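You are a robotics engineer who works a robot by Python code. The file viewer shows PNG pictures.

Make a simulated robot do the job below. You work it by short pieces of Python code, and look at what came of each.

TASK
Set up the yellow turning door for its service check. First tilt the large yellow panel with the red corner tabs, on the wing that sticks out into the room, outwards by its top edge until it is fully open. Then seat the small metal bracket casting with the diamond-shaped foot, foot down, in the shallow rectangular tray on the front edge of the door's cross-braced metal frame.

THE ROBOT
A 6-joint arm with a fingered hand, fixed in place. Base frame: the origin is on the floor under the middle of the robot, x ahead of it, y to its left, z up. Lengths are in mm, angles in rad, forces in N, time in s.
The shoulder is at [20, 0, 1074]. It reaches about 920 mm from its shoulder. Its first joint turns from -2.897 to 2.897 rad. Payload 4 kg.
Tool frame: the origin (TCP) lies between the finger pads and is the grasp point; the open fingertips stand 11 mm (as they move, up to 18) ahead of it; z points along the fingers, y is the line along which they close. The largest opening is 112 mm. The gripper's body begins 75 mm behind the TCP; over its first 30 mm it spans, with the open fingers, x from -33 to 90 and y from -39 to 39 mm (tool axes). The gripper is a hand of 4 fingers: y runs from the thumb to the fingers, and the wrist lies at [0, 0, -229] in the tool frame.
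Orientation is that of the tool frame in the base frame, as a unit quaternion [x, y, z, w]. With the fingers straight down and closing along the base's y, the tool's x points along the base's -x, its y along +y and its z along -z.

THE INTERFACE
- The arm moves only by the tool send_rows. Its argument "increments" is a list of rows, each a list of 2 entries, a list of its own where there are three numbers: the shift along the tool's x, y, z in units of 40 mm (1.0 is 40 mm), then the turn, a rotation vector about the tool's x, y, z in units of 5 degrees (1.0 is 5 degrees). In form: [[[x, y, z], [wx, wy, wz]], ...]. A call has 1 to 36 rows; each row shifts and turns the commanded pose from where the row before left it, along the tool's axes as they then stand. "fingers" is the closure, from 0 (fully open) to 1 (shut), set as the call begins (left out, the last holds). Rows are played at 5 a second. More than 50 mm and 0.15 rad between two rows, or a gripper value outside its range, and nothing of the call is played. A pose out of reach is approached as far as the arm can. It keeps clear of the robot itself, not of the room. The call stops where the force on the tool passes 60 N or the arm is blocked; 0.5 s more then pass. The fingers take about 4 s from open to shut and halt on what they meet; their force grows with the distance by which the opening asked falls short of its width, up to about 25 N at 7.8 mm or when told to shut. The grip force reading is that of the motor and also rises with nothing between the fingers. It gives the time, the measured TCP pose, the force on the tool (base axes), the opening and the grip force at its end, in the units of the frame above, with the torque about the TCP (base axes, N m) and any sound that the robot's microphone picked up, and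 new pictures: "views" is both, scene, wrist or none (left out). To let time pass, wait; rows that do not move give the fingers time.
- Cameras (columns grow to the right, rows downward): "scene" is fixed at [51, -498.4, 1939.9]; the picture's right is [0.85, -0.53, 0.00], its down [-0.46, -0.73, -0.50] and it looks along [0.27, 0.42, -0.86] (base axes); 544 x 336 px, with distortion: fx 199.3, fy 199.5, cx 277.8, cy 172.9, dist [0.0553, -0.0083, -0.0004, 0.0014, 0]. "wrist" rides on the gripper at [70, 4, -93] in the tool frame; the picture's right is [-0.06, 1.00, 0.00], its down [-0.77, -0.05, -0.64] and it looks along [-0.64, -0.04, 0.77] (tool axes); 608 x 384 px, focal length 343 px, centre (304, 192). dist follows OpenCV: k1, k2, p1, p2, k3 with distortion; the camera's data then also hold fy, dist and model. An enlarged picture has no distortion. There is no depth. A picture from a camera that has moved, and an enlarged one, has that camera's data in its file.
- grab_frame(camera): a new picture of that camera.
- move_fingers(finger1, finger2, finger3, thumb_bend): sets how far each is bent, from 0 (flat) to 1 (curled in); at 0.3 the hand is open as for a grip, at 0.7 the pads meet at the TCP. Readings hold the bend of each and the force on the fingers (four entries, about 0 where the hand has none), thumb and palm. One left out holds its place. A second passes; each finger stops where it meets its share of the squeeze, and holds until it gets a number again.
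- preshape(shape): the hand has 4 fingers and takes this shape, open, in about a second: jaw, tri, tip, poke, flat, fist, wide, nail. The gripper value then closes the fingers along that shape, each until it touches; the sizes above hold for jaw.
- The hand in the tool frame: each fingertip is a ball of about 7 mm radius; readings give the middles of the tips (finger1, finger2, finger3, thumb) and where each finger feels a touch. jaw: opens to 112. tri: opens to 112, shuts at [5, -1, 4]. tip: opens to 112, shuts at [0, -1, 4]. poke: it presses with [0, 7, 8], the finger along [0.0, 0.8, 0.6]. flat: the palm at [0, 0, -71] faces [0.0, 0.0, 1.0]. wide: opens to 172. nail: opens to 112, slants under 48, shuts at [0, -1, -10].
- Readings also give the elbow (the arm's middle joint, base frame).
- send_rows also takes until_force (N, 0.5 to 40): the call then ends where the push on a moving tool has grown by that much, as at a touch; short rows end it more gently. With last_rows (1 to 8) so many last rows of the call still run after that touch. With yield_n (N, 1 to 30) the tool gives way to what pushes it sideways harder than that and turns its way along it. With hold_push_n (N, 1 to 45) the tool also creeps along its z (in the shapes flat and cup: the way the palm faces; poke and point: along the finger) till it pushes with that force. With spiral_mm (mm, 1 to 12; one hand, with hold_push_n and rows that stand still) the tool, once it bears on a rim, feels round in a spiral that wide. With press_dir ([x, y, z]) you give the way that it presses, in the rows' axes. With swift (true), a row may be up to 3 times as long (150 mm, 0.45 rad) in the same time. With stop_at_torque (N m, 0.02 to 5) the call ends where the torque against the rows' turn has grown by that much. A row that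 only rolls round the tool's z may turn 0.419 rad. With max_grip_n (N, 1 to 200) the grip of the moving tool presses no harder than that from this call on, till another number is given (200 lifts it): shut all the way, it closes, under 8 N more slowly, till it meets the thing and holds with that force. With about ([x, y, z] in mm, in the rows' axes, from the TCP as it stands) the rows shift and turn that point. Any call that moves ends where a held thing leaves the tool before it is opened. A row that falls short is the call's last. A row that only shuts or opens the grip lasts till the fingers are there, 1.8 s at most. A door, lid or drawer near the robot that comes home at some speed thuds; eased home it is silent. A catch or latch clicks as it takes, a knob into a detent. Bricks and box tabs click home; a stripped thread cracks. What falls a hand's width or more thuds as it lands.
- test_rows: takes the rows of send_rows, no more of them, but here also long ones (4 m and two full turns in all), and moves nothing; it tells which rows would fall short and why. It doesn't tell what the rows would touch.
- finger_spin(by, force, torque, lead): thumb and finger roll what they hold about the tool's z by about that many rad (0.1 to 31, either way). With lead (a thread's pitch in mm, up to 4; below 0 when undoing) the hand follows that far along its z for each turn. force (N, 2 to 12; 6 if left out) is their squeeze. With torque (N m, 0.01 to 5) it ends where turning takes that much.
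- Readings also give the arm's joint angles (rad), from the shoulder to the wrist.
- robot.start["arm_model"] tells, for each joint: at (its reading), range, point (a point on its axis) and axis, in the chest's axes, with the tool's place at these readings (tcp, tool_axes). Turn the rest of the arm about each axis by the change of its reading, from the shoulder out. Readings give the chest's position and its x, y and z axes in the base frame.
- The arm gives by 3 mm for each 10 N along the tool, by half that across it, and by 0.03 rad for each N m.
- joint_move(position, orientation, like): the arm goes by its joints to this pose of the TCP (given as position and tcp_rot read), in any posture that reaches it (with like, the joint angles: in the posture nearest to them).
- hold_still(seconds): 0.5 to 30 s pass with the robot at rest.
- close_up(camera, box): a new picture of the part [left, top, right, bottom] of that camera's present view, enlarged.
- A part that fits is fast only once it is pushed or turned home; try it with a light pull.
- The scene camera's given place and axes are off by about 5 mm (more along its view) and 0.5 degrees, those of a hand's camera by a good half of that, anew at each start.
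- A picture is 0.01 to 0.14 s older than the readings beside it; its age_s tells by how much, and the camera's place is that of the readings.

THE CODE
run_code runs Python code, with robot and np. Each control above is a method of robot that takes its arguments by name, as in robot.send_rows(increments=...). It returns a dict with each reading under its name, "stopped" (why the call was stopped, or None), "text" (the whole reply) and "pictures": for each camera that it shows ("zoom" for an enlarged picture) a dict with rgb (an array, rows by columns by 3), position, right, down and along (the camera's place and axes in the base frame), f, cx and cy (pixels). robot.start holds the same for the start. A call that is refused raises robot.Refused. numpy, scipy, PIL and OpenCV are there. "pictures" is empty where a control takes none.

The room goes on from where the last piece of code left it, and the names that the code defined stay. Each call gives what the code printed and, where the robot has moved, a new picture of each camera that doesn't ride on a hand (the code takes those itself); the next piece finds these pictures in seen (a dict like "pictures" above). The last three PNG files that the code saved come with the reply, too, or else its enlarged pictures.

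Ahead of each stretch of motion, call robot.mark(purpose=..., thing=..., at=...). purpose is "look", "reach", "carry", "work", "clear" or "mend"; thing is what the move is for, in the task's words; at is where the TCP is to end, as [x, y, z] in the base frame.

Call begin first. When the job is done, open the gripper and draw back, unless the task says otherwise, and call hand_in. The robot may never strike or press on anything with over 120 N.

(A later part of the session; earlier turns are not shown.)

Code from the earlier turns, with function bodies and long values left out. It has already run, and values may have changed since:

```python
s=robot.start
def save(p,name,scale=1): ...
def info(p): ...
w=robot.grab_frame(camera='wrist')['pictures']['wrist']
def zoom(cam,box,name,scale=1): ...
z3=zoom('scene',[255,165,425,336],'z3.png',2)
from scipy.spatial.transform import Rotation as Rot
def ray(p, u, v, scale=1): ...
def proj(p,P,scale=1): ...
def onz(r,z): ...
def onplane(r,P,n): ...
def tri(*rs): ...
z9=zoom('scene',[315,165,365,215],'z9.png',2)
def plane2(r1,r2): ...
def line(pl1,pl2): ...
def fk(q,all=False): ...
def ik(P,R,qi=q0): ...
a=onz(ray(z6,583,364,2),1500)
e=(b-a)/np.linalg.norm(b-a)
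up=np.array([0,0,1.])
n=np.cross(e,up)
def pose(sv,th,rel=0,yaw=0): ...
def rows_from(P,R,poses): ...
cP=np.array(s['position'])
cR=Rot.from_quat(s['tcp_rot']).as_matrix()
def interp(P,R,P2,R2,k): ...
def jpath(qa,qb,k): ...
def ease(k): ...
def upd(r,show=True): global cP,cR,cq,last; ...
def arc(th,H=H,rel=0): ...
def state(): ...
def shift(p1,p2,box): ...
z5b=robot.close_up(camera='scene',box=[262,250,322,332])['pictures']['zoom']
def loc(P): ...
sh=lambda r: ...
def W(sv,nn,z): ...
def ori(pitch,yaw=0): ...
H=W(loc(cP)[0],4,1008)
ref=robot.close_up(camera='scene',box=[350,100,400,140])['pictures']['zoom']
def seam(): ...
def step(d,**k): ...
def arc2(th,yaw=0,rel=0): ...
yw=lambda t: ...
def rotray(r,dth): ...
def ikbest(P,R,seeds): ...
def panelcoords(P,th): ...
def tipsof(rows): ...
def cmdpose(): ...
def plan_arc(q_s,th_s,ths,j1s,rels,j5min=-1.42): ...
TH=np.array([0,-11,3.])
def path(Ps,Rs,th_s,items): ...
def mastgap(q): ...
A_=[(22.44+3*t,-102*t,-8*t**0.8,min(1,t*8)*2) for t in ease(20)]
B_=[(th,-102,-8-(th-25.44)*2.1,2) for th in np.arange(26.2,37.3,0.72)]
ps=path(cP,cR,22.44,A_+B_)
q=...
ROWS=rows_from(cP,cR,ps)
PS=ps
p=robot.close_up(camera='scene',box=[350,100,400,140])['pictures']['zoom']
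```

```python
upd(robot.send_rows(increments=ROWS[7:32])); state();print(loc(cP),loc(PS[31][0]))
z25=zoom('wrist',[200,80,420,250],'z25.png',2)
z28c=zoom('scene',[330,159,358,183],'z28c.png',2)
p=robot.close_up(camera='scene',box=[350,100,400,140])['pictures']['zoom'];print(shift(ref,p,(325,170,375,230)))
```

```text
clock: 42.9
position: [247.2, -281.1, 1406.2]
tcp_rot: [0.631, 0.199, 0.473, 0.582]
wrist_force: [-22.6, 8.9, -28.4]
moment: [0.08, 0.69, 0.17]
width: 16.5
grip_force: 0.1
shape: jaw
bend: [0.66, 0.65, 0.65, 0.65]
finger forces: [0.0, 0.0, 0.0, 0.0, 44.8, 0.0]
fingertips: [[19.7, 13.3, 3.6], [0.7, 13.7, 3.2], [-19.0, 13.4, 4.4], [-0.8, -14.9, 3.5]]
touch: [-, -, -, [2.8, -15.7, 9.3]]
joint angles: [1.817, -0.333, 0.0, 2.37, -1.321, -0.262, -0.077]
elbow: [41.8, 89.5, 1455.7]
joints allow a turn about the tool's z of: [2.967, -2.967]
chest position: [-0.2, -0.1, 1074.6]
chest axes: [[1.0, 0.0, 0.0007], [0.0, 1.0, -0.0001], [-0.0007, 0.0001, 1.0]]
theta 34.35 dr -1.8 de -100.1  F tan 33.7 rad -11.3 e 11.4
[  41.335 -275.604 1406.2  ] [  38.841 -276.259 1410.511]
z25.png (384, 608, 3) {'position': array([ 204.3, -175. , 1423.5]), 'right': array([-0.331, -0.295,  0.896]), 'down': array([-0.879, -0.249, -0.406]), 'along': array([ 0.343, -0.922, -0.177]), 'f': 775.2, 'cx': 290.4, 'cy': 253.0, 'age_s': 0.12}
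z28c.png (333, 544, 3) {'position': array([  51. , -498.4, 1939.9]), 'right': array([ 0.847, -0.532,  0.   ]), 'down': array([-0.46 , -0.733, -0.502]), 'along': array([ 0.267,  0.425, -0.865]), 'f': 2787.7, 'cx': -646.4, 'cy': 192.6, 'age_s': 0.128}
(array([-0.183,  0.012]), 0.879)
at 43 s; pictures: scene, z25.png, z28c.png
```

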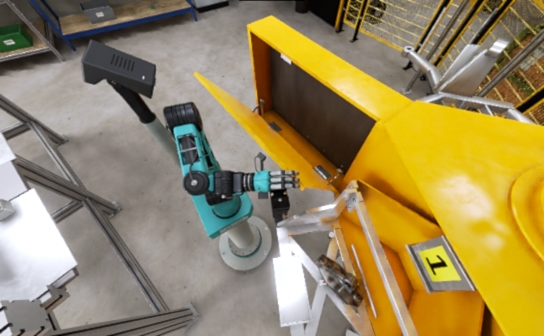

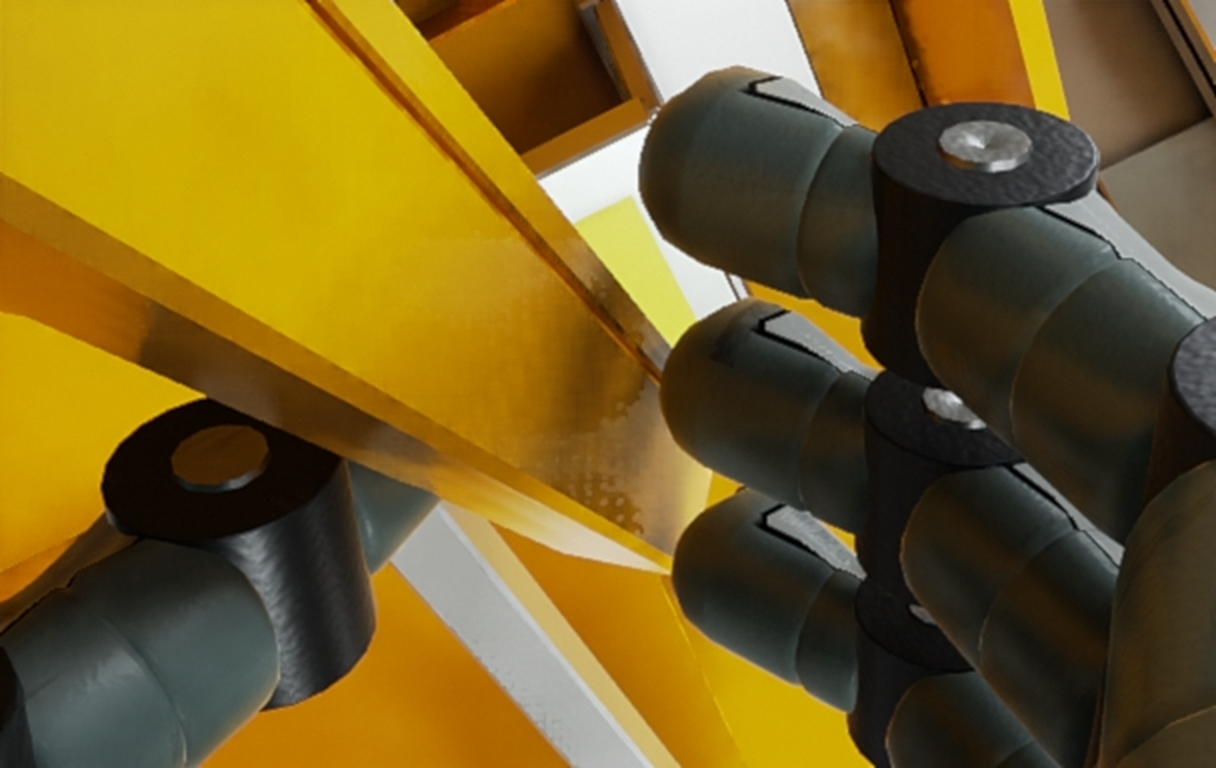

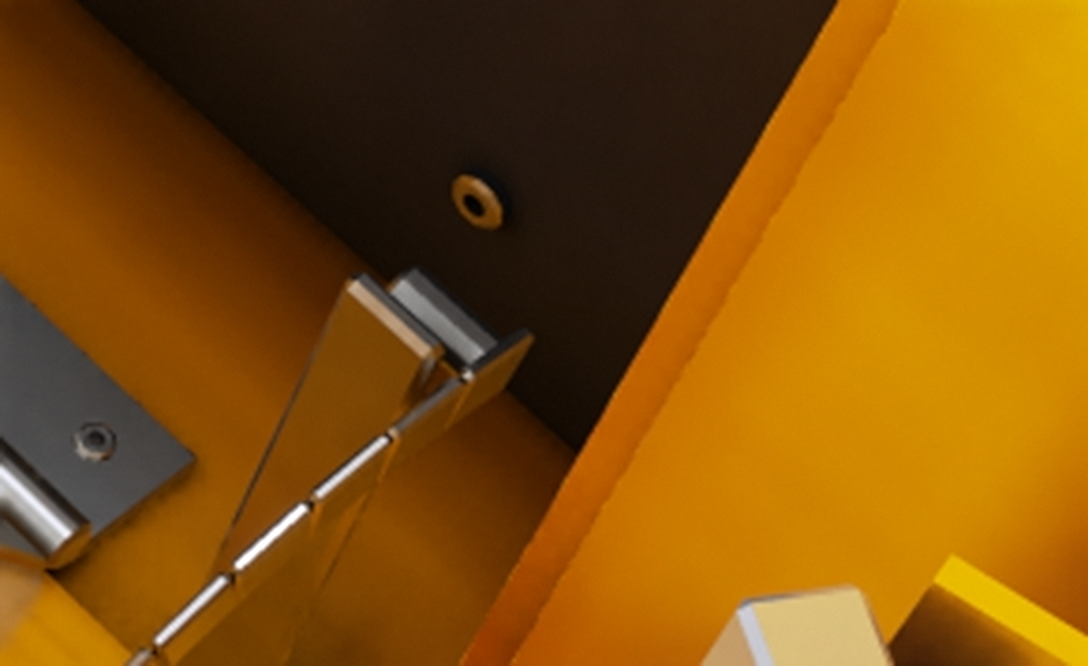

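```python
for nm,uv,sv0 in (('pin end',(405,285),50),('pin plate',(487,358),29.5),('post back top',(443,348),31),('post back top',(443,348),32),('post far',(362,273),53)):
    P=onplane(ray(z28c,*uv,2),a+sv0*e,e);v=P-H
    print('  ',nm,loc(P).round(1),np.hypot(v@n,v[2]).round(1),np.degrees(np.arctan2(-v@n,v[2])).round(1))
z32=zoom('scene',[245,85,290,135],'z32.png',2)
z33=zoom('scene',[305,160,350,195],'z33.png',2)
C_=[(34.35+d,0,-d*2.1,-min(1,d)*2-0.4*d) for d in np.arange(0.5,8.1,0.5)]
ps=path(cP,cR,34.35,C_);q=cq
for it,(P,R) in list(zip(C_,ps))[1::2]:
    q,err=ik(P,R,q);print(np.round(it,1),q.round(2),round(err,1),mastgap(q),'elbow',panelcoords(fk(q,True)[2][2],it[0]).round()[1:],'cam',panelcoords(P+R@np.array([88,-6,-92]),it[0]).round()[1:])
print(len(ps),robot.test_rows(increments=rows_from(cP,cR,ps))['text'])
```

```text
pin end [  50.    35.3 1130.4] 126.3 -14.3
   pin plate [  29.5   29.5 1139.3] 133.8 -11.0
   post back top [  31.    13.  1158.1] 150.4 -3.4
   post back top [  32.    15.8 1153.8] 146.3 -4.6
   post far [  53.    23.3 1142.8] 136.2 -8.1
z32.png (333, 544, 3) {'position': array([  51. , -498.4, 1939.9]), 'right': array([ 0.847, -0.532,  0.   ]), 'down': array([-0.46 , -0.733, -0.502]), 'along': array([ 0.267,  0.425, -0.865]), 'f': 1348.4, 'cx': 341.3, 'cy': 588.0, 'age_s': 0.128}
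z33.png (333, 544, 3) {'position': array([  51. , -498.4, 1939.9]), 'right': array([ 0.847, -0.532,  0.   ]), 'down': array([-0.46 , -0.733, -0.502]), 'along': array([ 0.267,  0.425, -0.865]), 'f': 1899.0, 'cx': -198.7, 'cy': 122.8, 'age_s': 0.128}
[35.4  0.  -2.1 -2.4] [ 1.84 -0.35  0.    2.41 -1.32 -0.27 -0.07] 0.0 (97, 126, 128) elbow [ -95. 1624.] cam [  -4. 1515.]
[36.4  0.  -4.2 -2.8] [ 1.87 -0.36  0.    2.44 -1.32 -0.28 -0.06] 0.0 (102, 122, 131) elbow [ -82. 1622.] cam [   0. 1515.]
[37.4  0.  -6.3 -3.2] [ 1.89 -0.37  0.    2.46 -1.31 -0.28 -0.04] 0.0 (107, 119, 134) elbow [ -68. 1619.] cam [   5. 1514.]
[38.4  0.  -8.4 -3.6] [ 1.92 -0.39  0.    2.49 -1.31 -0.28 -0.03] 0.0 (113, 115, 137) elbow [ -55. 1616.] cam [   9. 1514.]
[ 39.4   0.  -10.5  -4. ] [ 1.94 -0.4   0.    2.52 -1.3  -0.28 -0.01] 0.0 (118, 112, 140) elbow [ -41. 1612.] cam [  14. 1514.]
[ 40.4   0.  -12.6  -4.4] [ 1.97 -0.42  0.    2.54 -1.3  -0.28  0.01] 0.0 (123, 108, 143) elbow [ -28. 1609.] cam [  18. 1513.]
[ 41.4   0.  -14.7  -4.8] [ 2.   -0.43  0.    2.56 -1.29 -0.28  0.03] 0.0 (128, 104, 146) elbow [ -15. 1604.] cam [  23. 1513.]
[ 42.4   0.  -16.8  -5.2] [ 2.   -0.45  0.    2.57 -1.26 -0.28  0.08] 3.3 (134, 103, 147) elbow [  -3. 1600.] cam [  27. 1512.]
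16 every row is in reach
fingertips at the last pose, as now bent (base frame): [[212.0, -284.0, 1387.0], [201.0, -296.0, 1377.0], [190.0, -307.0, 1366.0], [215.0, -286.0, 1354.0]]
at 43 s; pictures: scene, z32.png, z33.png
```

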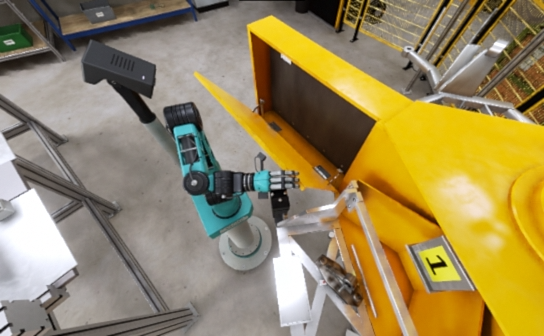

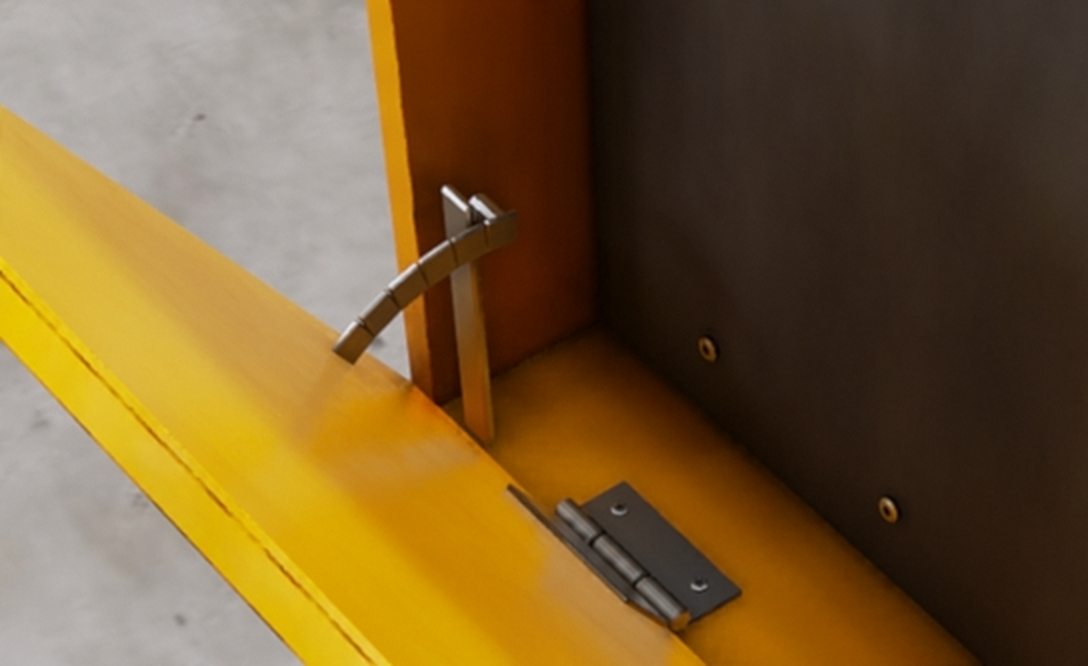

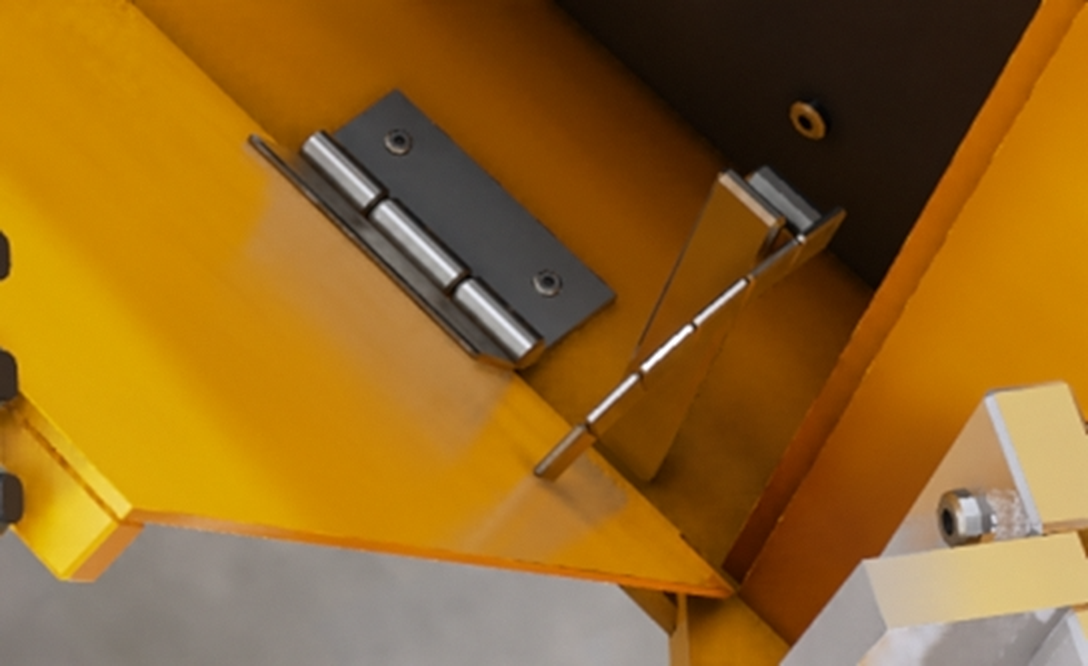

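```python
robot.mark(purpose='work',thing='large yellow panel',at=ps[4][0].round().tolist())
upd(robot.send_rows(increments=rows_from(cP,cR,ps[:11]),until_force=28)); state();print(loc(cP))
z25=zoom('wrist',[200,80,420,250],'z25.png',2)
z28d=zoom('scene',[330,159,358,183],'z28d.png',2)
w7=robot.grab_frame(camera='wrist')['pictures']['wrist']; save(w7,'w7.png',2); print(info(w7))
```

```text
clock: 45.6
position: [219.8, -287.1, 1380.4]
tcp_rot: [0.654, 0.087, 0.469, 0.588]
wrist_force: [-1.2, -0.8, -0.1]
moment: [0.04, -0.01, -0.05]
width: 12.9
grip_force: 0.0
shape: jaw
bend: [0.65, 0.65, 0.65, 0.69]
finger forces: [0.6, 0.6, 0.1, 0.0, 1.7, 0.0]
fingertips: [[19.7, 13.8, 3.4], [0.7, 13.7, 3.2], [-19.0, 13.4, 4.4], [0.2, -5.1, -0.5]]
touch: [[18.8, 8.4, 4.8], [1.5, 8.7, 5.7], -, [6.6, -4.5, 3.7]]
joint angles: [1.876, -0.41, 0.0, 2.513, -1.234, -0.34, 0.038]
elbow: [58.3, 113.3, 1446.4]
joints allow a turn about the tool's z of: [2.967, -2.967]
chest position: [0.4, -0.2, 1074.6]
chest axes: [[1.0, 0.0, 0.0001], [0.0, 1.0, 0.0], [-0.0001, 0.0, 1.0]]
theta 38.82 dr -5.4 de -103.0  F tan 1.1 rad 0.7 e -0.7
[  38.484 -303.508 1380.4  ]
z25.png (384, 608, 3) {'position': array([ 191.5, -177.5, 1408.3]), 'right': array([-0.472, -0.336,  0.815]), 'down': array([-0.854, -0.054, -0.517]), 'along': array([ 0.217, -0.94 , -0.262]), 'f': 775.2, 'cx': 290.4, 'cy': 253.0, 'age_s': 0.12}
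z28d.png (333, 544, 3) {'position': array([  51. , -498.4, 1939.9]), 'right': array([ 0.847, -0.532,  0.   ]), 'down': array([-0.46 , -0.733, -0.502]), 'along': array([ 0.267,  0.425, -0.865]), 'f': 2787.7, 'cx': -646.4, 'cy': 192.6, 'age_s': 0.129}
{'position': array([ 191.5, -177.5, 1408.3]), 'right': array([-0.472, -0.336,  0.815]), 'down': array([-0.854, -0.054, -0.517]), 'along': array([ 0.217, -0.94 , -0.262]), 'f': 343.2, 'cx': 304.0, 'cy': 192.0, 'age_s': 0.12}
at 46 s; pictures: scene, z25.png, z28d.png, w7.png
```

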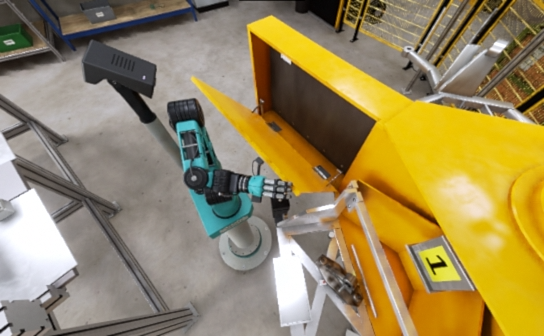

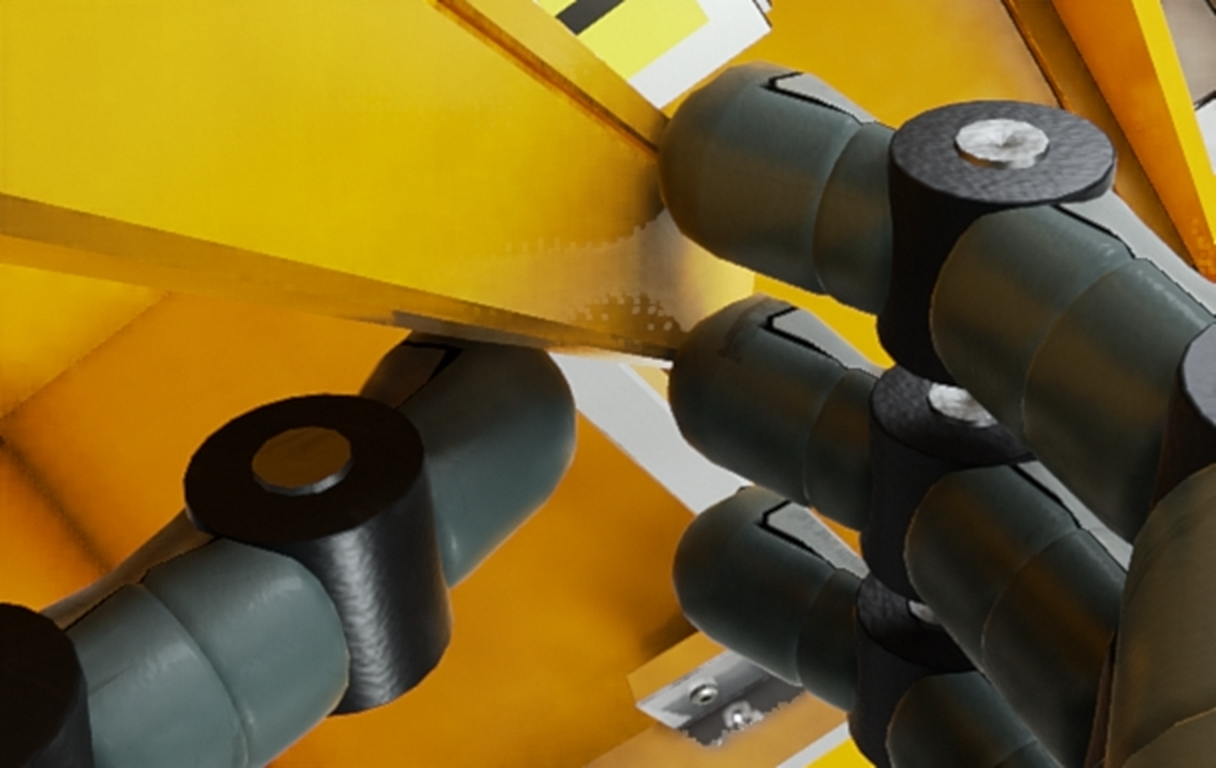

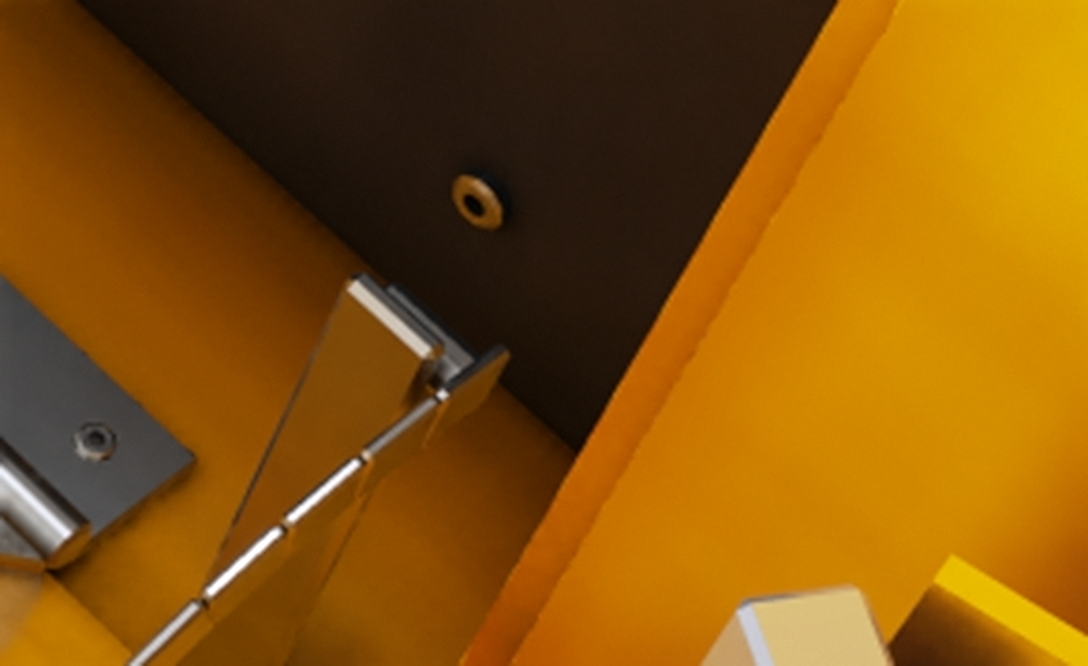

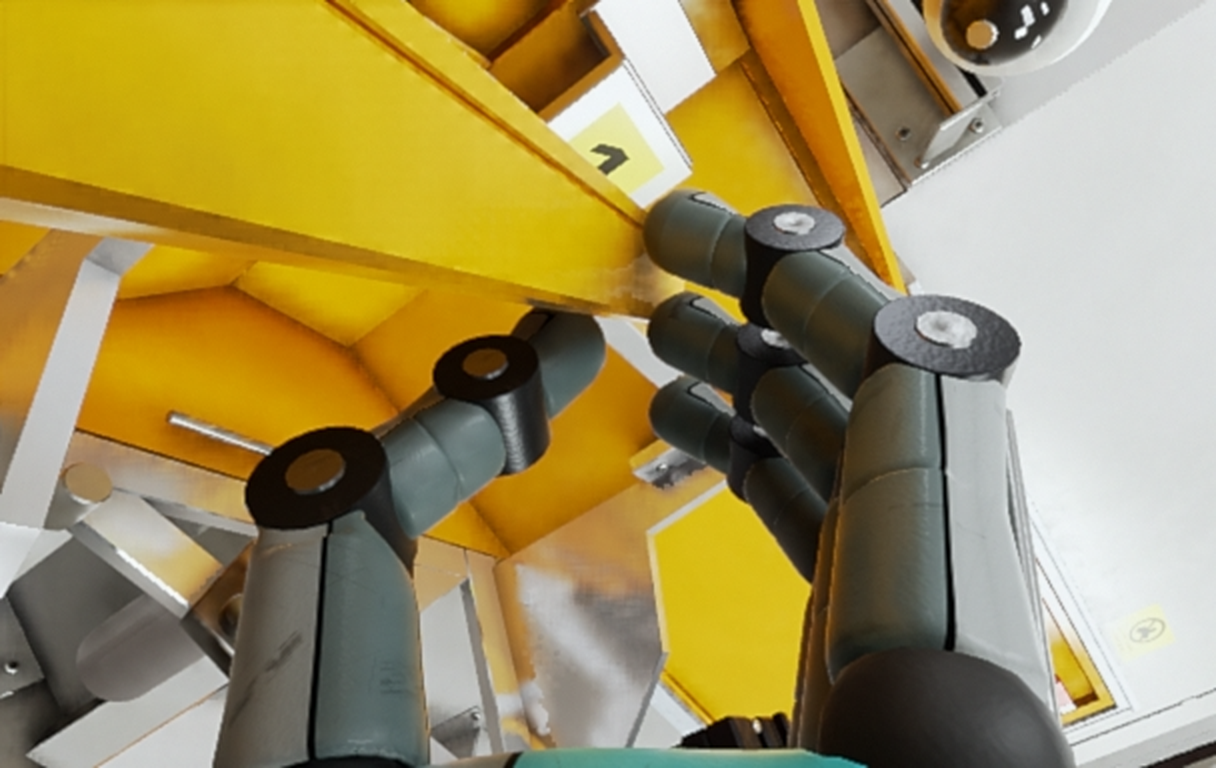

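```python
z34=zoom('wrist',[0,190,160,384],'z34.png',2)
z35=zoom('scene',[255,165,425,336],'z35.png',2)
z36=zoom('scene',[308,250,368,310],'z36.png',2)
```

```text
z34.png (384, 608, 3) {'position': array([ 191.5, -177.5, 1408.3]), 'right': array([-0.472, -0.336,  0.815]), 'down': array([-0.854, -0.054, -0.517]), 'along': array([ 0.217, -0.94 , -0.262]), 'f': 679.3, 'cx': 601.7, 'cy': 4.0, 'age_s': 0.12}
z35.png (333, 544, 3) {'position': array([  51. , -498.4, 1939.9]), 'right': array([ 0.847, -0.532,  0.   ]), 'down': array([-0.46 , -0.733, -0.502]), 'along': array([ 0.267,  0.425, -0.865]), 'f': 399.8, 'cx': 151.3, 'cy': 15.7, 'age_s': 0.129}
z36.png (333, 544, 3) {'position': array([  51. , -498.4, 1939.9]), 'right': array([ 0.847, -0.532,  0.   ]), 'down': array([-0.46 , -0.733, -0.502]), 'along': array([ 0.267,  0.425, -0.865]), 'f': 1140.4, 'cx': -65.2, 'cy': -432.8, 'age_s': 0.129}
at 46 s; pictures: z34.png, z35.png, z36.png
```

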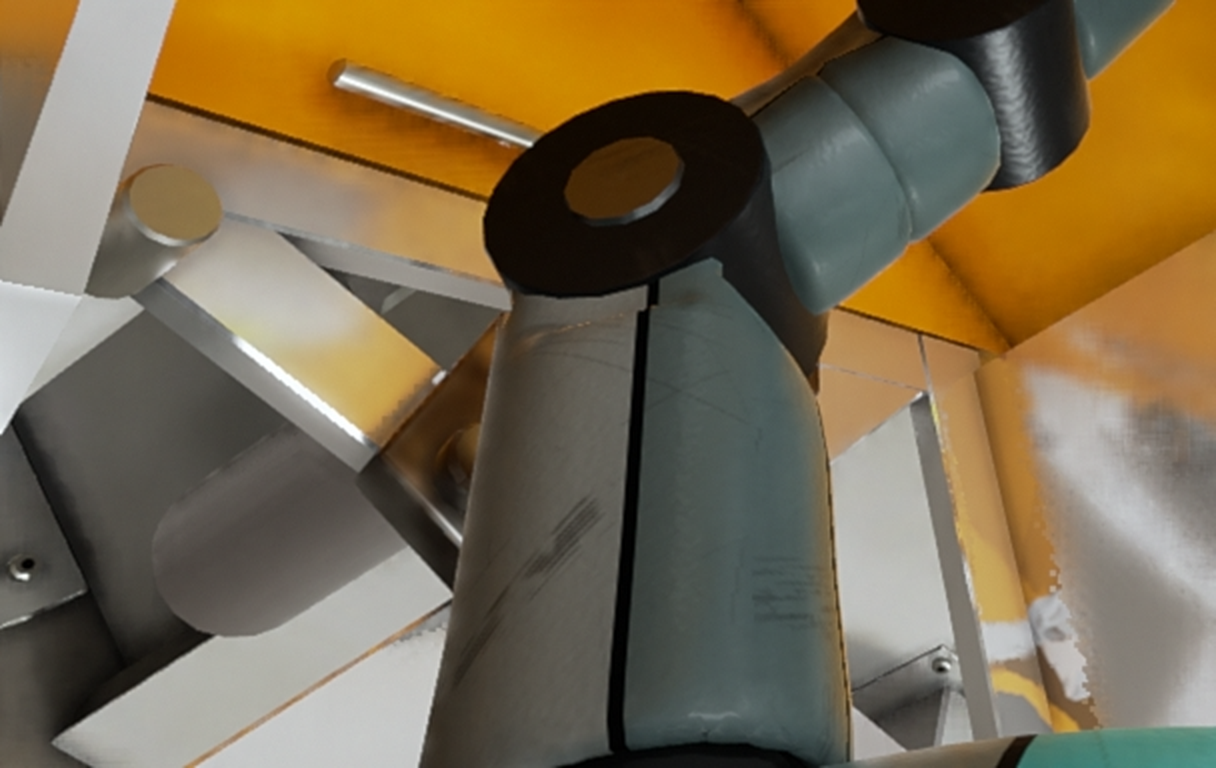

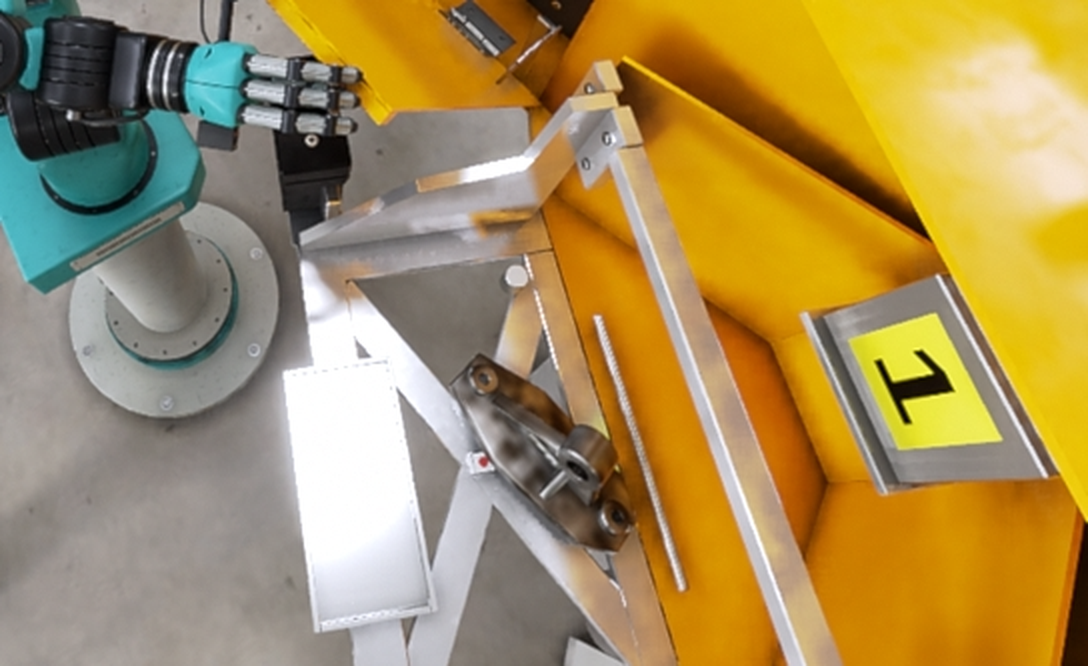

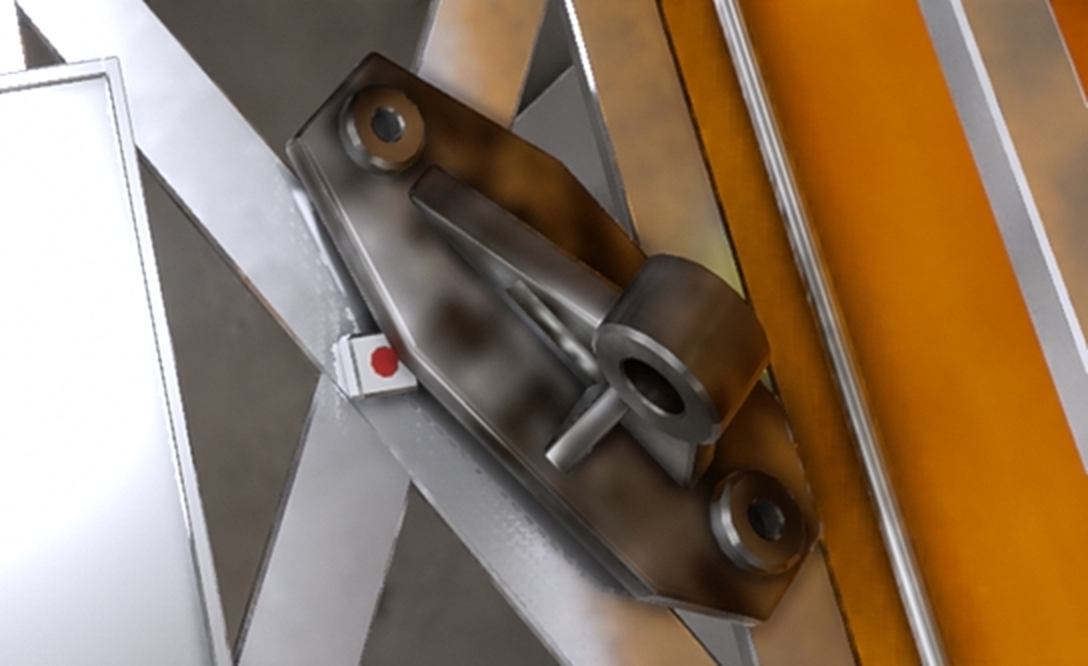

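```python
for nm,r1,r2 in (('peg',ray(z34,175,202,2),ray(z35,515,275,2)),('rod',ray(z34,340,73,2),ray(z35,598,317,2)),('foot corner',ray(z34,381,453,2),ray(z36,373,54,2)),
   ('gusset knee',ray(w7,84,257,2),ray(z9,468,561,2)),('gusset knee2',ray(w7,121,278,2),ray(z9,468,561,2)),('gusset knee3',ray(w7,84,257,2),ray(z9,455,517,2)),
   ('sign a',ray(w7,692,168,2),ray(z35,1052,477,2)),('sign b',ray(w7,627,60,2),ray(z35,943,274,2)),('lab',ray(w7,619,104,2),ray(z35,936,313,2)),('lab2',ray(w7,665,168,2),ray(z35,1001,440,2))):
    print(nm,*tri(r1,r2))
```

```text
peg [ 363.415 -443.997 1041.907] [2.2, 2.2]
rod [ 417.777 -526.554 1022.864] [2.0, 2.0]
foot corner [ 281.973 -487.795 1027.528] [1.6, 1.6]
gusset knee [ 399.023 -374.71  1177.616] [6.6, 6.6]
gusset knee2 [ 389.141 -378.82  1187.43 ] [1.1, 1.1]
gusset knee3 [ 395.309 -365.796 1187.855] [1.8, 1.8]
sign a [ 429.967 -721.772 1406.821] [4.0, 4.0]
sign b [ 475.143 -613.401 1408.872] [3.3, 3.3]
lab [ 464.237 -631.933 1388.487] [2.4, 2.4]
lab2 [ 434.059 -700.554 1389.276] [3.9, 3.9]
at 46 s; pictures: none, as the robot has not moved
```

```python
foot=[onz(ray(z36,*uv,2),1027) for uv in [(373,54),(560,162),(778,398),(822,535),(768,620),(652,597),(418,357),(294,143)]]
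print(np.round(foot))
h1,h2=onz(ray(z36,388,124,2),1035),onz(ray(z36,767,519,2),1035);print(h1,h2,np.linalg.norm(h1-h2),np.degrees(np.arctan2(*(h2-h1)[1::-1])))
ul=(h2-h1)/np.linalg.norm(h2-h1);uw=np.cross(up,ul);print(ul,uw)
for off in (-15,-18,-22):
    print(off,[onplane(ray(z36,*uv,2),h1+uw*off,uw).round() for uv in [(655,385),(605,325),(712,440)]],[onplane(ray(z36,*uv,2),h1-uw*off,uw).round() for uv in [(655,257),(770,362)]])
tray=[onz(ray(z5b,*uv,2),1025) for uv in [(386,72),(609,38),(709,580),(449,625)]]
print(np.round(tray),[round(np.linalg.norm(tray[i]-tray[i-1])) for i in range(4)],np.mean(tray,0),np.degrees(np.arctan2(*(tray[3]-tray[0])[1::-1])))
print('gusset',[onz(ray(z35,*uv,2),z).round() for uv,z in [((303,243),1012),((303,243),1040),((418,188),1187),((528,168),1187)]])
g1=onz(ray(z9,105,640,2),1187);g2=onz(ray(z9,468,561,2),1187);gd=(g2-g1)/np.linalg.norm(g2-g1);gn=np.cross(up,gd)
print(gd,[onplane(ray(z9,*uv,2),g1,gn).round() for uv in [(622,371),(772,353)]],onplane(ray(z35,303,243,2),g1,gn).round())
for z in (1270,1300): print('bar',[onz(ray(z35,*uv,2),z).round() for uv in [(615,150),(805,660)]])
print('black',[onz(ray(z3,*uv,2),z).round() for uv in [(266,60),(333,53),(352,170),(283,180)] for z in (1050,)])
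print('sign',[onz(ray(z35,*uv,2),1345).round() for uv in [(802,313),(880,492)]],'hubtop',[onz(ray(z35,*uv,2),1515).round() for uv in [(805,5),(1080,510)]])
```

```text
[[ 280. -488. 1027.]
 [ 315. -554. 1027.]
 [ 330. -652. 1027.]
 [ 314. -690. 1027.]
 [ 281. -699. 1027.]
 [ 253. -673. 1027.]
 [ 231. -575. 1027.]
 [ 237. -496. 1027.]]
[ 268.031 -509.734 1035.   ] [ 299.126 -675.447 1035.   ] 168.6049612286605 -79.37261490808672
[ 0.184 -0.983  0.   ] [ 0.983  0.184 -0.   ]
-15 [array([ 272., -614., 1116.]), array([ 268., -592., 1123.]), array([ 276., -634., 1120.])] [array([ 298., -587., 1114.]), array([ 305., -627., 1123.])]
-18 [array([ 269., -612., 1128.]), array([ 265., -590., 1136.]), array([ 273., -632., 1132.])] [array([ 301., -588., 1103.]), array([ 309., -629., 1112.])]
-22 [array([ 264., -610., 1145.]), array([ 260., -588., 1153.]), array([ 268., -629., 1149.])] [array([ 305., -589., 1088.]), array([ 313., -631., 1098.])]
[[  95. -392. 1025.]
 [ 199. -438. 1025.]
 [ 107. -643. 1025.]
 [   2. -596. 1025.]] [225, 114, 225, 115] [ 100.596 -517.18  1025.   ] -114.47606349016071
gusset [array([ 186., -283., 1012.]), array([ 182., -289., 1040.]), array([ 285., -338., 1187.]), array([ 389., -379., 1187.])]
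[ 0.942 -0.336  0.   ] [array([ 395., -382., 1319.]), array([ 437., -397., 1309.])] [ 174. -303. 1097.]
bar [array([ 429., -421., 1270.]), array([ 283., -756., 1270.])]
bar [array([ 412., -424., 1300.]), array([ 273., -745., 1300.])]
black [array([ 264.,  -71., 1050.]), array([ 341., -108., 1050.]), array([ 275., -250., 1050.]), array([ 200., -217., 1050.])]
sign [array([ 413., -592., 1345.]), array([ 367., -695., 1345.])] hubtop [array([ 459., -440., 1515.]), array([ 348., -692., 1515.])]
at 46 s; pictures: none, as the robot has not moved
```

```python
THP=37.3
RpI=Rot.from_rotvec(e*np.radians(THP)).as_matrix()
print('panel check',[panelcoords(cP+cR@np.array(t),THP).round(1) for t in ([18.8,8.4,4.8],[1.5,8.7,5.7],[6.6,-4.5,3.7])])
def d_panel(X):
    V=(X-H)@RpI.T+H; L=np.c_[(V-a)@e,(V-a)@n,V[:,2]]
    return np.linalg.norm(np.maximum(0,np.maximum([3,-8,1005]-L,L-[712,13,1503])),axis=1)
def d_seg(X,A,B):
    t=np.clip((X-A)@(B-A)/((B-A)@(B-A)),0,1);return np.linalg.norm(X-A-np.outer(t,B-A),axis=1)
barA,barB=np.array([420,-427,1295.]),np.array([230,-862,1295.])
def d_bar(X): return d_seg(X,barA,barB)-14
gus=[np.array(p,float) for p in [(182,-290,1030),(285,-334,1187),(392,-373,1187),(395,-378,1319)]]
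def d_gus(X): return np.min([d_seg(X,gus[i],gus[i+1]) for i in range(3)],0)-8
def spheres(q,op=70):
    P,R,pt=fk(q,True);S=[];nm=[]
    def cap(A,B,r,name,k=8):
        for t in np.linspace(0,1,k): S.append(np.r_[A+(B-A)*t,r]);nm.append(name)
    cap(pt[1],pt[2],48,'upper');cap(pt[2],pt[2],72,'elbow',1);cap(pt[2],pt[3],50,'fore');cap(pt[3],pt[4],62,'wrist',3);cap(pt[4],P-R[:,2]*95,45,'hand',6)
    cap(P+R@[80,4,-100],P+R@[80,4,-100],17,'cam',1);cap(P+R@[-45,0,-100],P+R@[-45,0,-100],22,'box',1)
    for x,sg in((19,1),(-19,1),(0,-1)):
        cap(P+R@[x,sg*(op/2+7),4],P+R@[x,sg*(38+op*.2),-28],9,'finger',3)
    return np.array(S),nm
def clear(q,op=70):
    S,nm=spheres(q,op);o=[]
    for f in (d_panel,d_bar,d_gus):
        d=f(S[:,:3])-S[:,3];i=d.argmin();o.append((round(d[i]),nm[i]))
    return o
def gori(t1,t2,ul=ul):
    uw=np.cross(up,ul);s_,c_=np.sin(np.radians(t1)),np.cos(np.radians(t1))
    R=np.c_[ul*c_+up*s_,-uw,ul*s_-up*c_]
    return R@Rot.from_rotvec([np.radians(t2),0,0]).as_matrix()
BO=np.array([287,-610,1118.])
print(gori(30,10)[:,2])
for t1 in (15,20,25,30,40,50,60,70):
    for t2 in (0,5,10,15,20):
        q,err=ikbest(BO,gori(t1,t2),[np.array([1.2,.7,0,1.1,0,1.3,1.5]),np.array([1.3,.7,0,1.1,-1,1.3,1.5])])
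        print(t1,t2,q.round(2),round(err,1),clear(q))
```

```text
panel check [array([  44. ,    4.1, 1497.9]), array([  32.9,   -9.2, 1497.4]), array([  40.7,   -8.2, 1485.4])]
[ 0.261 -0.452 -0.853]
15 0 [1.11 0.81 0.   0.8  0.24 1.27 1.61] 0.0 [(21, 'fore'), (16, 'hand'), (99, 'wrist')]
15 5 [ 1.18  0.78  0.    0.86 -0.1   1.22  1.86] 0.0 [(36, 'elbow'), (28, 'hand'), (129, 'fore')]
15 10 [ 1.25  0.79  0.    0.86 -0.37  1.18  2.05] 0.0 [(52, 'elbow'), (39, 'hand'), (142, 'elbow')]
15 15 [ 1.31  0.81  0.    0.83 -0.62  1.15  2.22] 0.0 [(71, 'elbow'), (46, 'cam'), (148, 'elbow')]
15 20 [ 1.36  0.86  0.    0.75 -0.87  1.11  2.4 ] 0.0 [(93, 'elbow'), (53, 'cam'), (149, 'elbow')]
20 0 [1.1  0.73 0.   0.98 0.21 1.08 1.66] 0.0 [(9, 'fore'), (24, 'wrist'), (95, 'wrist')]
20 5 [ 1.16  0.71  0.    1.02 -0.02  1.05  1.8 ] 0.0 [(24, 'elbow'), (36, 'cam'), (127, 'wrist')]
20 10 [ 1.22  0.71  0.    1.04 -0.22  1.01  1.91] 0.0 [(38, 'elbow'), (41, 'cam'), (150, 'fore')]
20 15 [ 1.28  0.71  0.    1.04 -0.41  0.97  2.01] 0.0 [(53, 'elbow'), (47, 'cam'), (164, 'fore')]
20 20 [ 1.33  0.73  0.    1.03 -0.58  0.93  2.1 ] 0.0 [(68, 'elbow'), (53, 'cam'), (175, 'elbow')]
25 0 [1.09 0.67 0.   1.12 0.2  0.92 1.68] 0.0 [(3, 'fore'), (31, 'wrist'), (91, 'wrist')]
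25 5 [1.15 0.65 0.   1.16 0.02 0.89 1.77] 0.0 [(19, 'elbow'), (37, 'cam'), (120, 'wrist')]
25 10 [ 1.21  0.65  0.    1.18 -0.15  0.85  1.84] 0.0 [(32, 'elbow'), (42, 'cam'), (146, 'wrist')]
25 15 [ 1.27  0.65  0.    1.19 -0.31  0.82  1.91] 0.0 [(46, 'elbow'), (48, 'cam'), (163, 'fore')]
25 20 [ 1.32  0.66  0.    1.18 -0.46  0.78  1.97] 0.0 [(60, 'elbow'), (54, 'cam'), (175, 'fore')]
30 0 [1.08 0.62 0.   1.24 0.21 0.76 1.69] 0.0 [(-3, 'fore'), (34, 'cam'), (88, 'wrist')]
30 5 [1.14 0.61 0.   1.28 0.05 0.73 1.75] 0.0 [(14, 'fore'), (39, 'cam'), (115, 'wrist')]
30 10 [ 1.2  0.6  0.   1.3 -0.1  0.7  1.8] 0.0 [(30, 'elbow'), (45, 'cam'), (137, 'wrist')]
30 15 [ 1.25  0.6   0.    1.31 -0.25  0.67  1.84] 0.0 [(43, 'elbow'), (51, 'cam'), (151, 'wrist')]
30 20 [ 1.31  0.62  0.    1.3  -0.39  0.64  1.88] 0.0 [(56, 'elbow'), (57, 'cam'), (164, 'wrist')]
40 0 [1.06 0.55 0.   1.45 0.23 0.45 1.72] 0.0 [(-4, 'fore'), (42, 'cam'), (84, 'wrist')]
40 5 [1.12 0.54 0.   1.48 0.09 0.42 1.74] 0.0 [(11, 'fore'), (47, 'cam'), (99, 'wrist')]
40 10 [ 1.18  0.53  0.    1.5  -0.04  0.4   1.75] 0.0 [(28, 'fore'), (53, 'cam'), (111, 'wrist')]
40 15 [ 1.23  0.53  0.    1.51 -0.18  0.37  1.75] 0.0 [(41, 'elbow'), (59, 'cam'), (124, 'wrist')]
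40 20 [ 1.29  0.55  0.    1.5  -0.31  0.35  1.76] 0.0 [(54, 'elbow'), (65, 'cam'), (138, 'wrist')]
50 0 [1.04 0.52 0.   1.62 0.27 0.16 1.76] 0.0 [(-2, 'fore'), (53, 'cam'), (57, 'wrist')]
50 5 [1.1  0.5  0.   1.65 0.14 0.12 1.74] 0.0 [(15, 'elbow'), (59, 'cam'), (69, 'wrist')]
50 10 [1.16 0.49 0.   1.66 0.   0.1  1.72] 0.0 [(28, 'elbow'), (64, 'cam'), (82, 'wrist')]
50 15 [ 1.22  0.5   0.    1.67 -0.13  0.08  1.69] 0.0 [(41, 'elbow'), (70, 'cam'), (96, 'wrist')]
50 20 [ 1.28  0.51  0.    1.67 -0.27  0.07  1.66] 0.0 [(53, 'elbow'), (76, 'cam'), (110, 'wrist')]
60 0 [ 1.01  0.51  0.    1.76  0.32 -0.14  1.81] 0.0 [(-4, 'elbow'), (66, 'cam'), (24, 'wrist')]
60 5 [ 1.07  0.49  0.    1.78  0.18 -0.17  1.76] 0.0 [(11, 'elbow'), (72, 'cam'), (39, 'wrist')]
60 10 [ 1.14  0.49  0.    1.8   0.04 -0.2   1.7 ] 0.0 [(25, 'elbow'), (78, 'cam'), (55, 'wrist')]
60 15 [ 1.21  0.49  0.    1.8  -0.11 -0.21  1.64] 0.0 [(39, 'elbow'), (83, 'cam'), (71, 'wrist')]
60 20 [ 1.27  0.5   0.    1.8  -0.26 -0.22  1.57] 0.0 [(52, 'elbow'), (89, 'cam'), (88, 'wrist')]
70 0 [ 0.98  0.54  0.    1.86  0.41 -0.42  1.89] 0.0 [(-13, 'elbow'), (81, 'cam'), (-7, 'wrist')]
70 5 [ 1.05  0.52  0.    1.89  0.25 -0.47  1.8 ] 0.0 [(3, 'elbow'), (87, 'cam'), (13, 'wrist')]
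70 10 [ 1.12  0.51  0.    1.9   0.08 -0.5   1.7 ] 0.0 [(19, 'elbow'), (92, 'cam'), (35, 'wrist')]
70 15 [ 1.2   0.51  0.    1.91 -0.1  -0.51  1.59] 0.0 [(35, 'elbow'), (98, 'cam'), (53, 'wrist')]
70 20 [ 1.27  0.53  0.    1.9  -0.28 -0.5   1.47] 0.0 [(50, 'elbow'), (102, 'cam'), (71, 'wrist')]
at 46 s; pictures: none, as the robot has not moved
```

```python
from scipy.interpolate import CubicSpline,PchipInterpolator
t=np.radians(THP);nP=np.cos(t)*n+np.sin(t)*up;uP=np.cos(t)*up-np.sin(t)*n
qa,_=ik(cP,cR,cq)
q1,er1=ik(cP-nP*30+uP*12-e*35,cR,qa)
Rpre=gori(27,9);Ppre=BO-Rpre[:,2]*105
q3,er3=ik(Ppre,Rpre,np.array([1.2,.6,0,1.1,-.1,1.,1.8]))
q2=(q1+q3)/2+np.array([0.02,0,0,0,0.08,0,0])
print(q1,er1,q3,er3,Ppre)
spl=PchipInterpolator([0,0.13,0.56,1],[qa,q1,q2,q3])
qs=[spl(t) for t in ease(26)]
for q in qs: print(fk(q)[0].round(),q.round(2),clear(q,40),mastgap(q))
ps=[fk(q) for q in qs];rows=rows_from(cP,cR,ps)
print(max(np.linalg.norm(r[0])*40 for r in rows),max(np.radians(np.linalg.norm(r[1])*5) for r in rows))
print(robot.test_rows(increments=rows)['text'])
```

```text
[ 1.984 -0.253  0.     2.487 -1.37  -0.319 -0.113] 4.366635295233777e-13 [ 1.213  0.459  0.     1.218 -0.137  0.972  1.838] 1.9669551758801614e-13 [ 262.173 -566.755 1210.404]
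[ 218. -290. 1380.] [ 1.88 -0.4   0.    2.51 -1.25 -0.34  0.02] [(2, 'finger'), (220, 'finger'), (164, 'finger')] (115, 120, 133)
[ 213. -296. 1380.] [ 1.91 -0.37  0.    2.51 -1.28 -0.34 -0.02] [(6, 'finger'), (220, 'finger'), (163, 'finger')] (106, 116, 136)
[ 206. -305. 1379.] [ 1.94 -0.33  0.    2.51 -1.32 -0.34 -0.06] [(12, 'finger'), (221, 'finger'), (162, 'finger')] (92, 112, 140)
[ 198. -316. 1377.] [ 1.97 -0.29  0.    2.5  -1.36 -0.33 -0.1 ] [(17, 'finger'), (222, 'finger'), (160, 'finger')] (75, 107, 143)
[ 192. -328. 1370.] [ 1.98 -0.24  0.    2.48 -1.37 -0.32 -0.11] [(21, 'finger'), (220, 'finger'), (156, 'finger')] (57, 106, 145)
[ 189. -342. 1359.] [ 1.97 -0.2   0.    2.45 -1.35 -0.29 -0.08] [(28, 'finger'), (216, 'finger'), (148, 'finger')] (41, 107, 143)
[ 189. -357. 1345.] [ 1.95 -0.16  0.    2.41 -1.3  -0.24 -0.02] [(40, 'cam'), (209, 'finger'), (139, 'finger')] (25, 111, 141)
[ 189. -374. 1328.] [ 1.92 -0.12  0.    2.35 -1.23 -0.18  0.07] [(43, 'cam'), (202, 'finger'), (130, 'finger')] (10, 115, 137)
[ 189. -392. 1312.] [ 1.87 -0.08  0.    2.27 -1.15 -0.1   0.18] [(45, 'cam'), (197, 'finger'), (122, 'finger')] (-4, 121, 132)
[ 187. -412. 1296.] [ 1.83 -0.05  0.    2.19 -1.05 -0.02  0.31] [(46, 'cam'), (189, 'finger'), (119, 'finger')] (-18, 127, 126)
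[ 185. -432. 1282.] [ 1.78 -0.01  0.    2.11 -0.96  0.06  0.45] [(50, 'cam'), (180, 'finger'), (121, 'finger')] (-32, 133, 120)
[ 183. -452. 1272.] [ 1.73  0.02  0.    2.03 -0.86  0.15  0.58] [(65, 'cam'), (173, 'finger'), (125, 'finger')] (-45, 139, 113)
[ 181. -471. 1263.] [ 1.68  0.06  0.    1.95 -0.77  0.23  0.71] [(86, 'cam'), (167, 'finger'), (132, 'finger')] (-59, 145, 106)
[ 180. -487. 1256.] [ 1.63  0.09  0.    1.87 -0.7   0.3   0.83] [(108, 'cam'), (162, 'finger'), (139, 'finger')] (-72, 149, 99)
[ 181. -502. 1249.] [ 1.59  0.13  0.    1.81 -0.63  0.37  0.93] [(108, 'wrist'), (157, 'finger'), (145, 'finger')] (-86, 153, 93)
[ 184. -515. 1242.] [ 1.55  0.16  0.    1.74 -0.57  0.44  1.03] [(103, 'wrist'), (152, 'finger'), (152, 'finger')] (-100, 157, 87)
[ 188. -527. 1237.] [ 1.51  0.2   0.    1.68 -0.51  0.5   1.13] [(98, 'wrist'), (147, 'finger'), (158, 'finger')] (-114, 160, 81)
[ 193. -538. 1232.] [ 1.47  0.24  0.    1.61 -0.45  0.57  1.23] [(94, 'wrist'), (142, 'finger'), (165, 'finger')] (-128, 163, 74)
[ 200. -547. 1228.] [ 1.43  0.27  0.    1.55 -0.4   0.64  1.33] [(88, 'wrist'), (133, 'finger'), (172, 'finger')] (-141, 166, 67)
[ 209. -555. 1224.] [ 1.39  0.31  0.    1.48 -0.34  0.7   1.43] [(80, 'wrist'), (119, 'finger'), (177, 'finger')] (-154, 169, 60)
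[ 220. -561. 1220.] [ 1.34  0.35  0.    1.42 -0.29  0.77  1.53] [(70, 'wrist'), (105, 'finger'), (177, 'box')] (-167, 171, 53)
[ 231. -565. 1217.] [ 1.3   0.38  0.    1.36 -0.24  0.83  1.63] [(58, 'wrist'), (90, 'finger'), (170, 'box')] (-179, 173, 46)
[ 242. -567. 1214.] [ 1.27  0.41  0.    1.3  -0.2   0.89  1.71] [(49, 'wrist'), (78, 'finger'), (164, 'box')] (-189, 175, 40)
[ 251. -567. 1212.] [ 1.24  0.43  0.    1.26 -0.17  0.93  1.77] [(41, 'fore'), (69, 'finger'), (160, 'box')] (-197, 176, 35)
[ 258. -567. 1211.] [ 1.22  0.45  0.    1.23 -0.15  0.96  1.81] [(33, 'fore'), (63, 'finger'), (157, 'box')] (-202, 176, 32)
[ 262. -567. 1210.] [ 1.21  0.46  0.    1.22 -0.14  0.97  1.84] [(29, 'fore'), (60, 'finger'), (155, 'box')] (-205, 177, 30)
25.107386653533467 0.127939165403069
every row is in reach
fingertips at the last pose, as now bent (base frame): [[253.0, -588.0, 1215.0], [250.0, -572.0, 1205.0], [247.0, -555.0, 1197.0], [267.0, -565.0, 1211.0]]
at 46 s; pictures: scene
```

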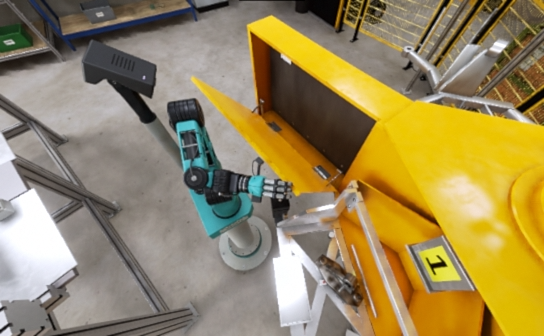

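```python
Rs0=Rot.from_quat(s['tcp_rot']).as_matrix();CT=Rs0.T@(w['position']-np.array(s['position']));CA=[Rs0.T@w[k] for k in('right','down','along')]
def vcam(P,R): return dict(position=P+R@CT,right=R@CA[0],down=R@CA[1],along=R@CA[2],f=343.2,cx=304,cy=192)
for i in (13,15,17,18,19,21,25):
    c=vcam(*ps[i]);print(i,'tray',[proj(c,p,2).round().tolist() for p in tray],'cast',[proj(c,p,2).round().tolist() for p in (h1,h2,BO)])
```

```text
13 tray [[368.0, 780.0], [345.0, 508.0], [774.0, 449.0], [818.0, 665.0]] cast [[411.0, 302.0], [643.0, 133.0], [608.0, 97.0]]
15 tray [[434.0, 778.0], [373.0, 522.0], [816.0, 399.0], [883.0, 620.0]] cast [[406.0, 302.0], [633.0, 68.0], [571.0, 49.0]]
17 tray [[522.0, 784.0], [424.0, 551.0], [861.0, 356.0], [959.0, 578.0]] cast [[416.0, 329.0], [613.0, 27.0], [528.0, 43.0]]
18 tray [[576.0, 785.0], [460.0, 567.0], [888.0, 336.0], [1004.0, 555.0]] cast [[432.0, 349.0], [605.0, 16.0], [515.0, 56.0]]
19 tray [[637.0, 784.0], [504.0, 580.0], [921.0, 315.0], [1057.0, 530.0]] cast [[457.0, 368.0], [601.0, 9.0], [511.0, 74.0]]
21 tray [[774.0, 768.0], [612.0, 593.0], [1006.0, 260.0], [1187.0, 463.0]] cast [[529.0, 398.0], [611.0, 0.0], [536.0, 113.0]]
25 tray [[953.0, 723.0], [756.0, 577.0], [1139.0, 157.0], [1388.0, 343.0]] cast [[640.0, 401.0], [651.0, -31.0], [612.0, 126.0]]
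at 46 s; pictures: none, as the robot has not moved
```

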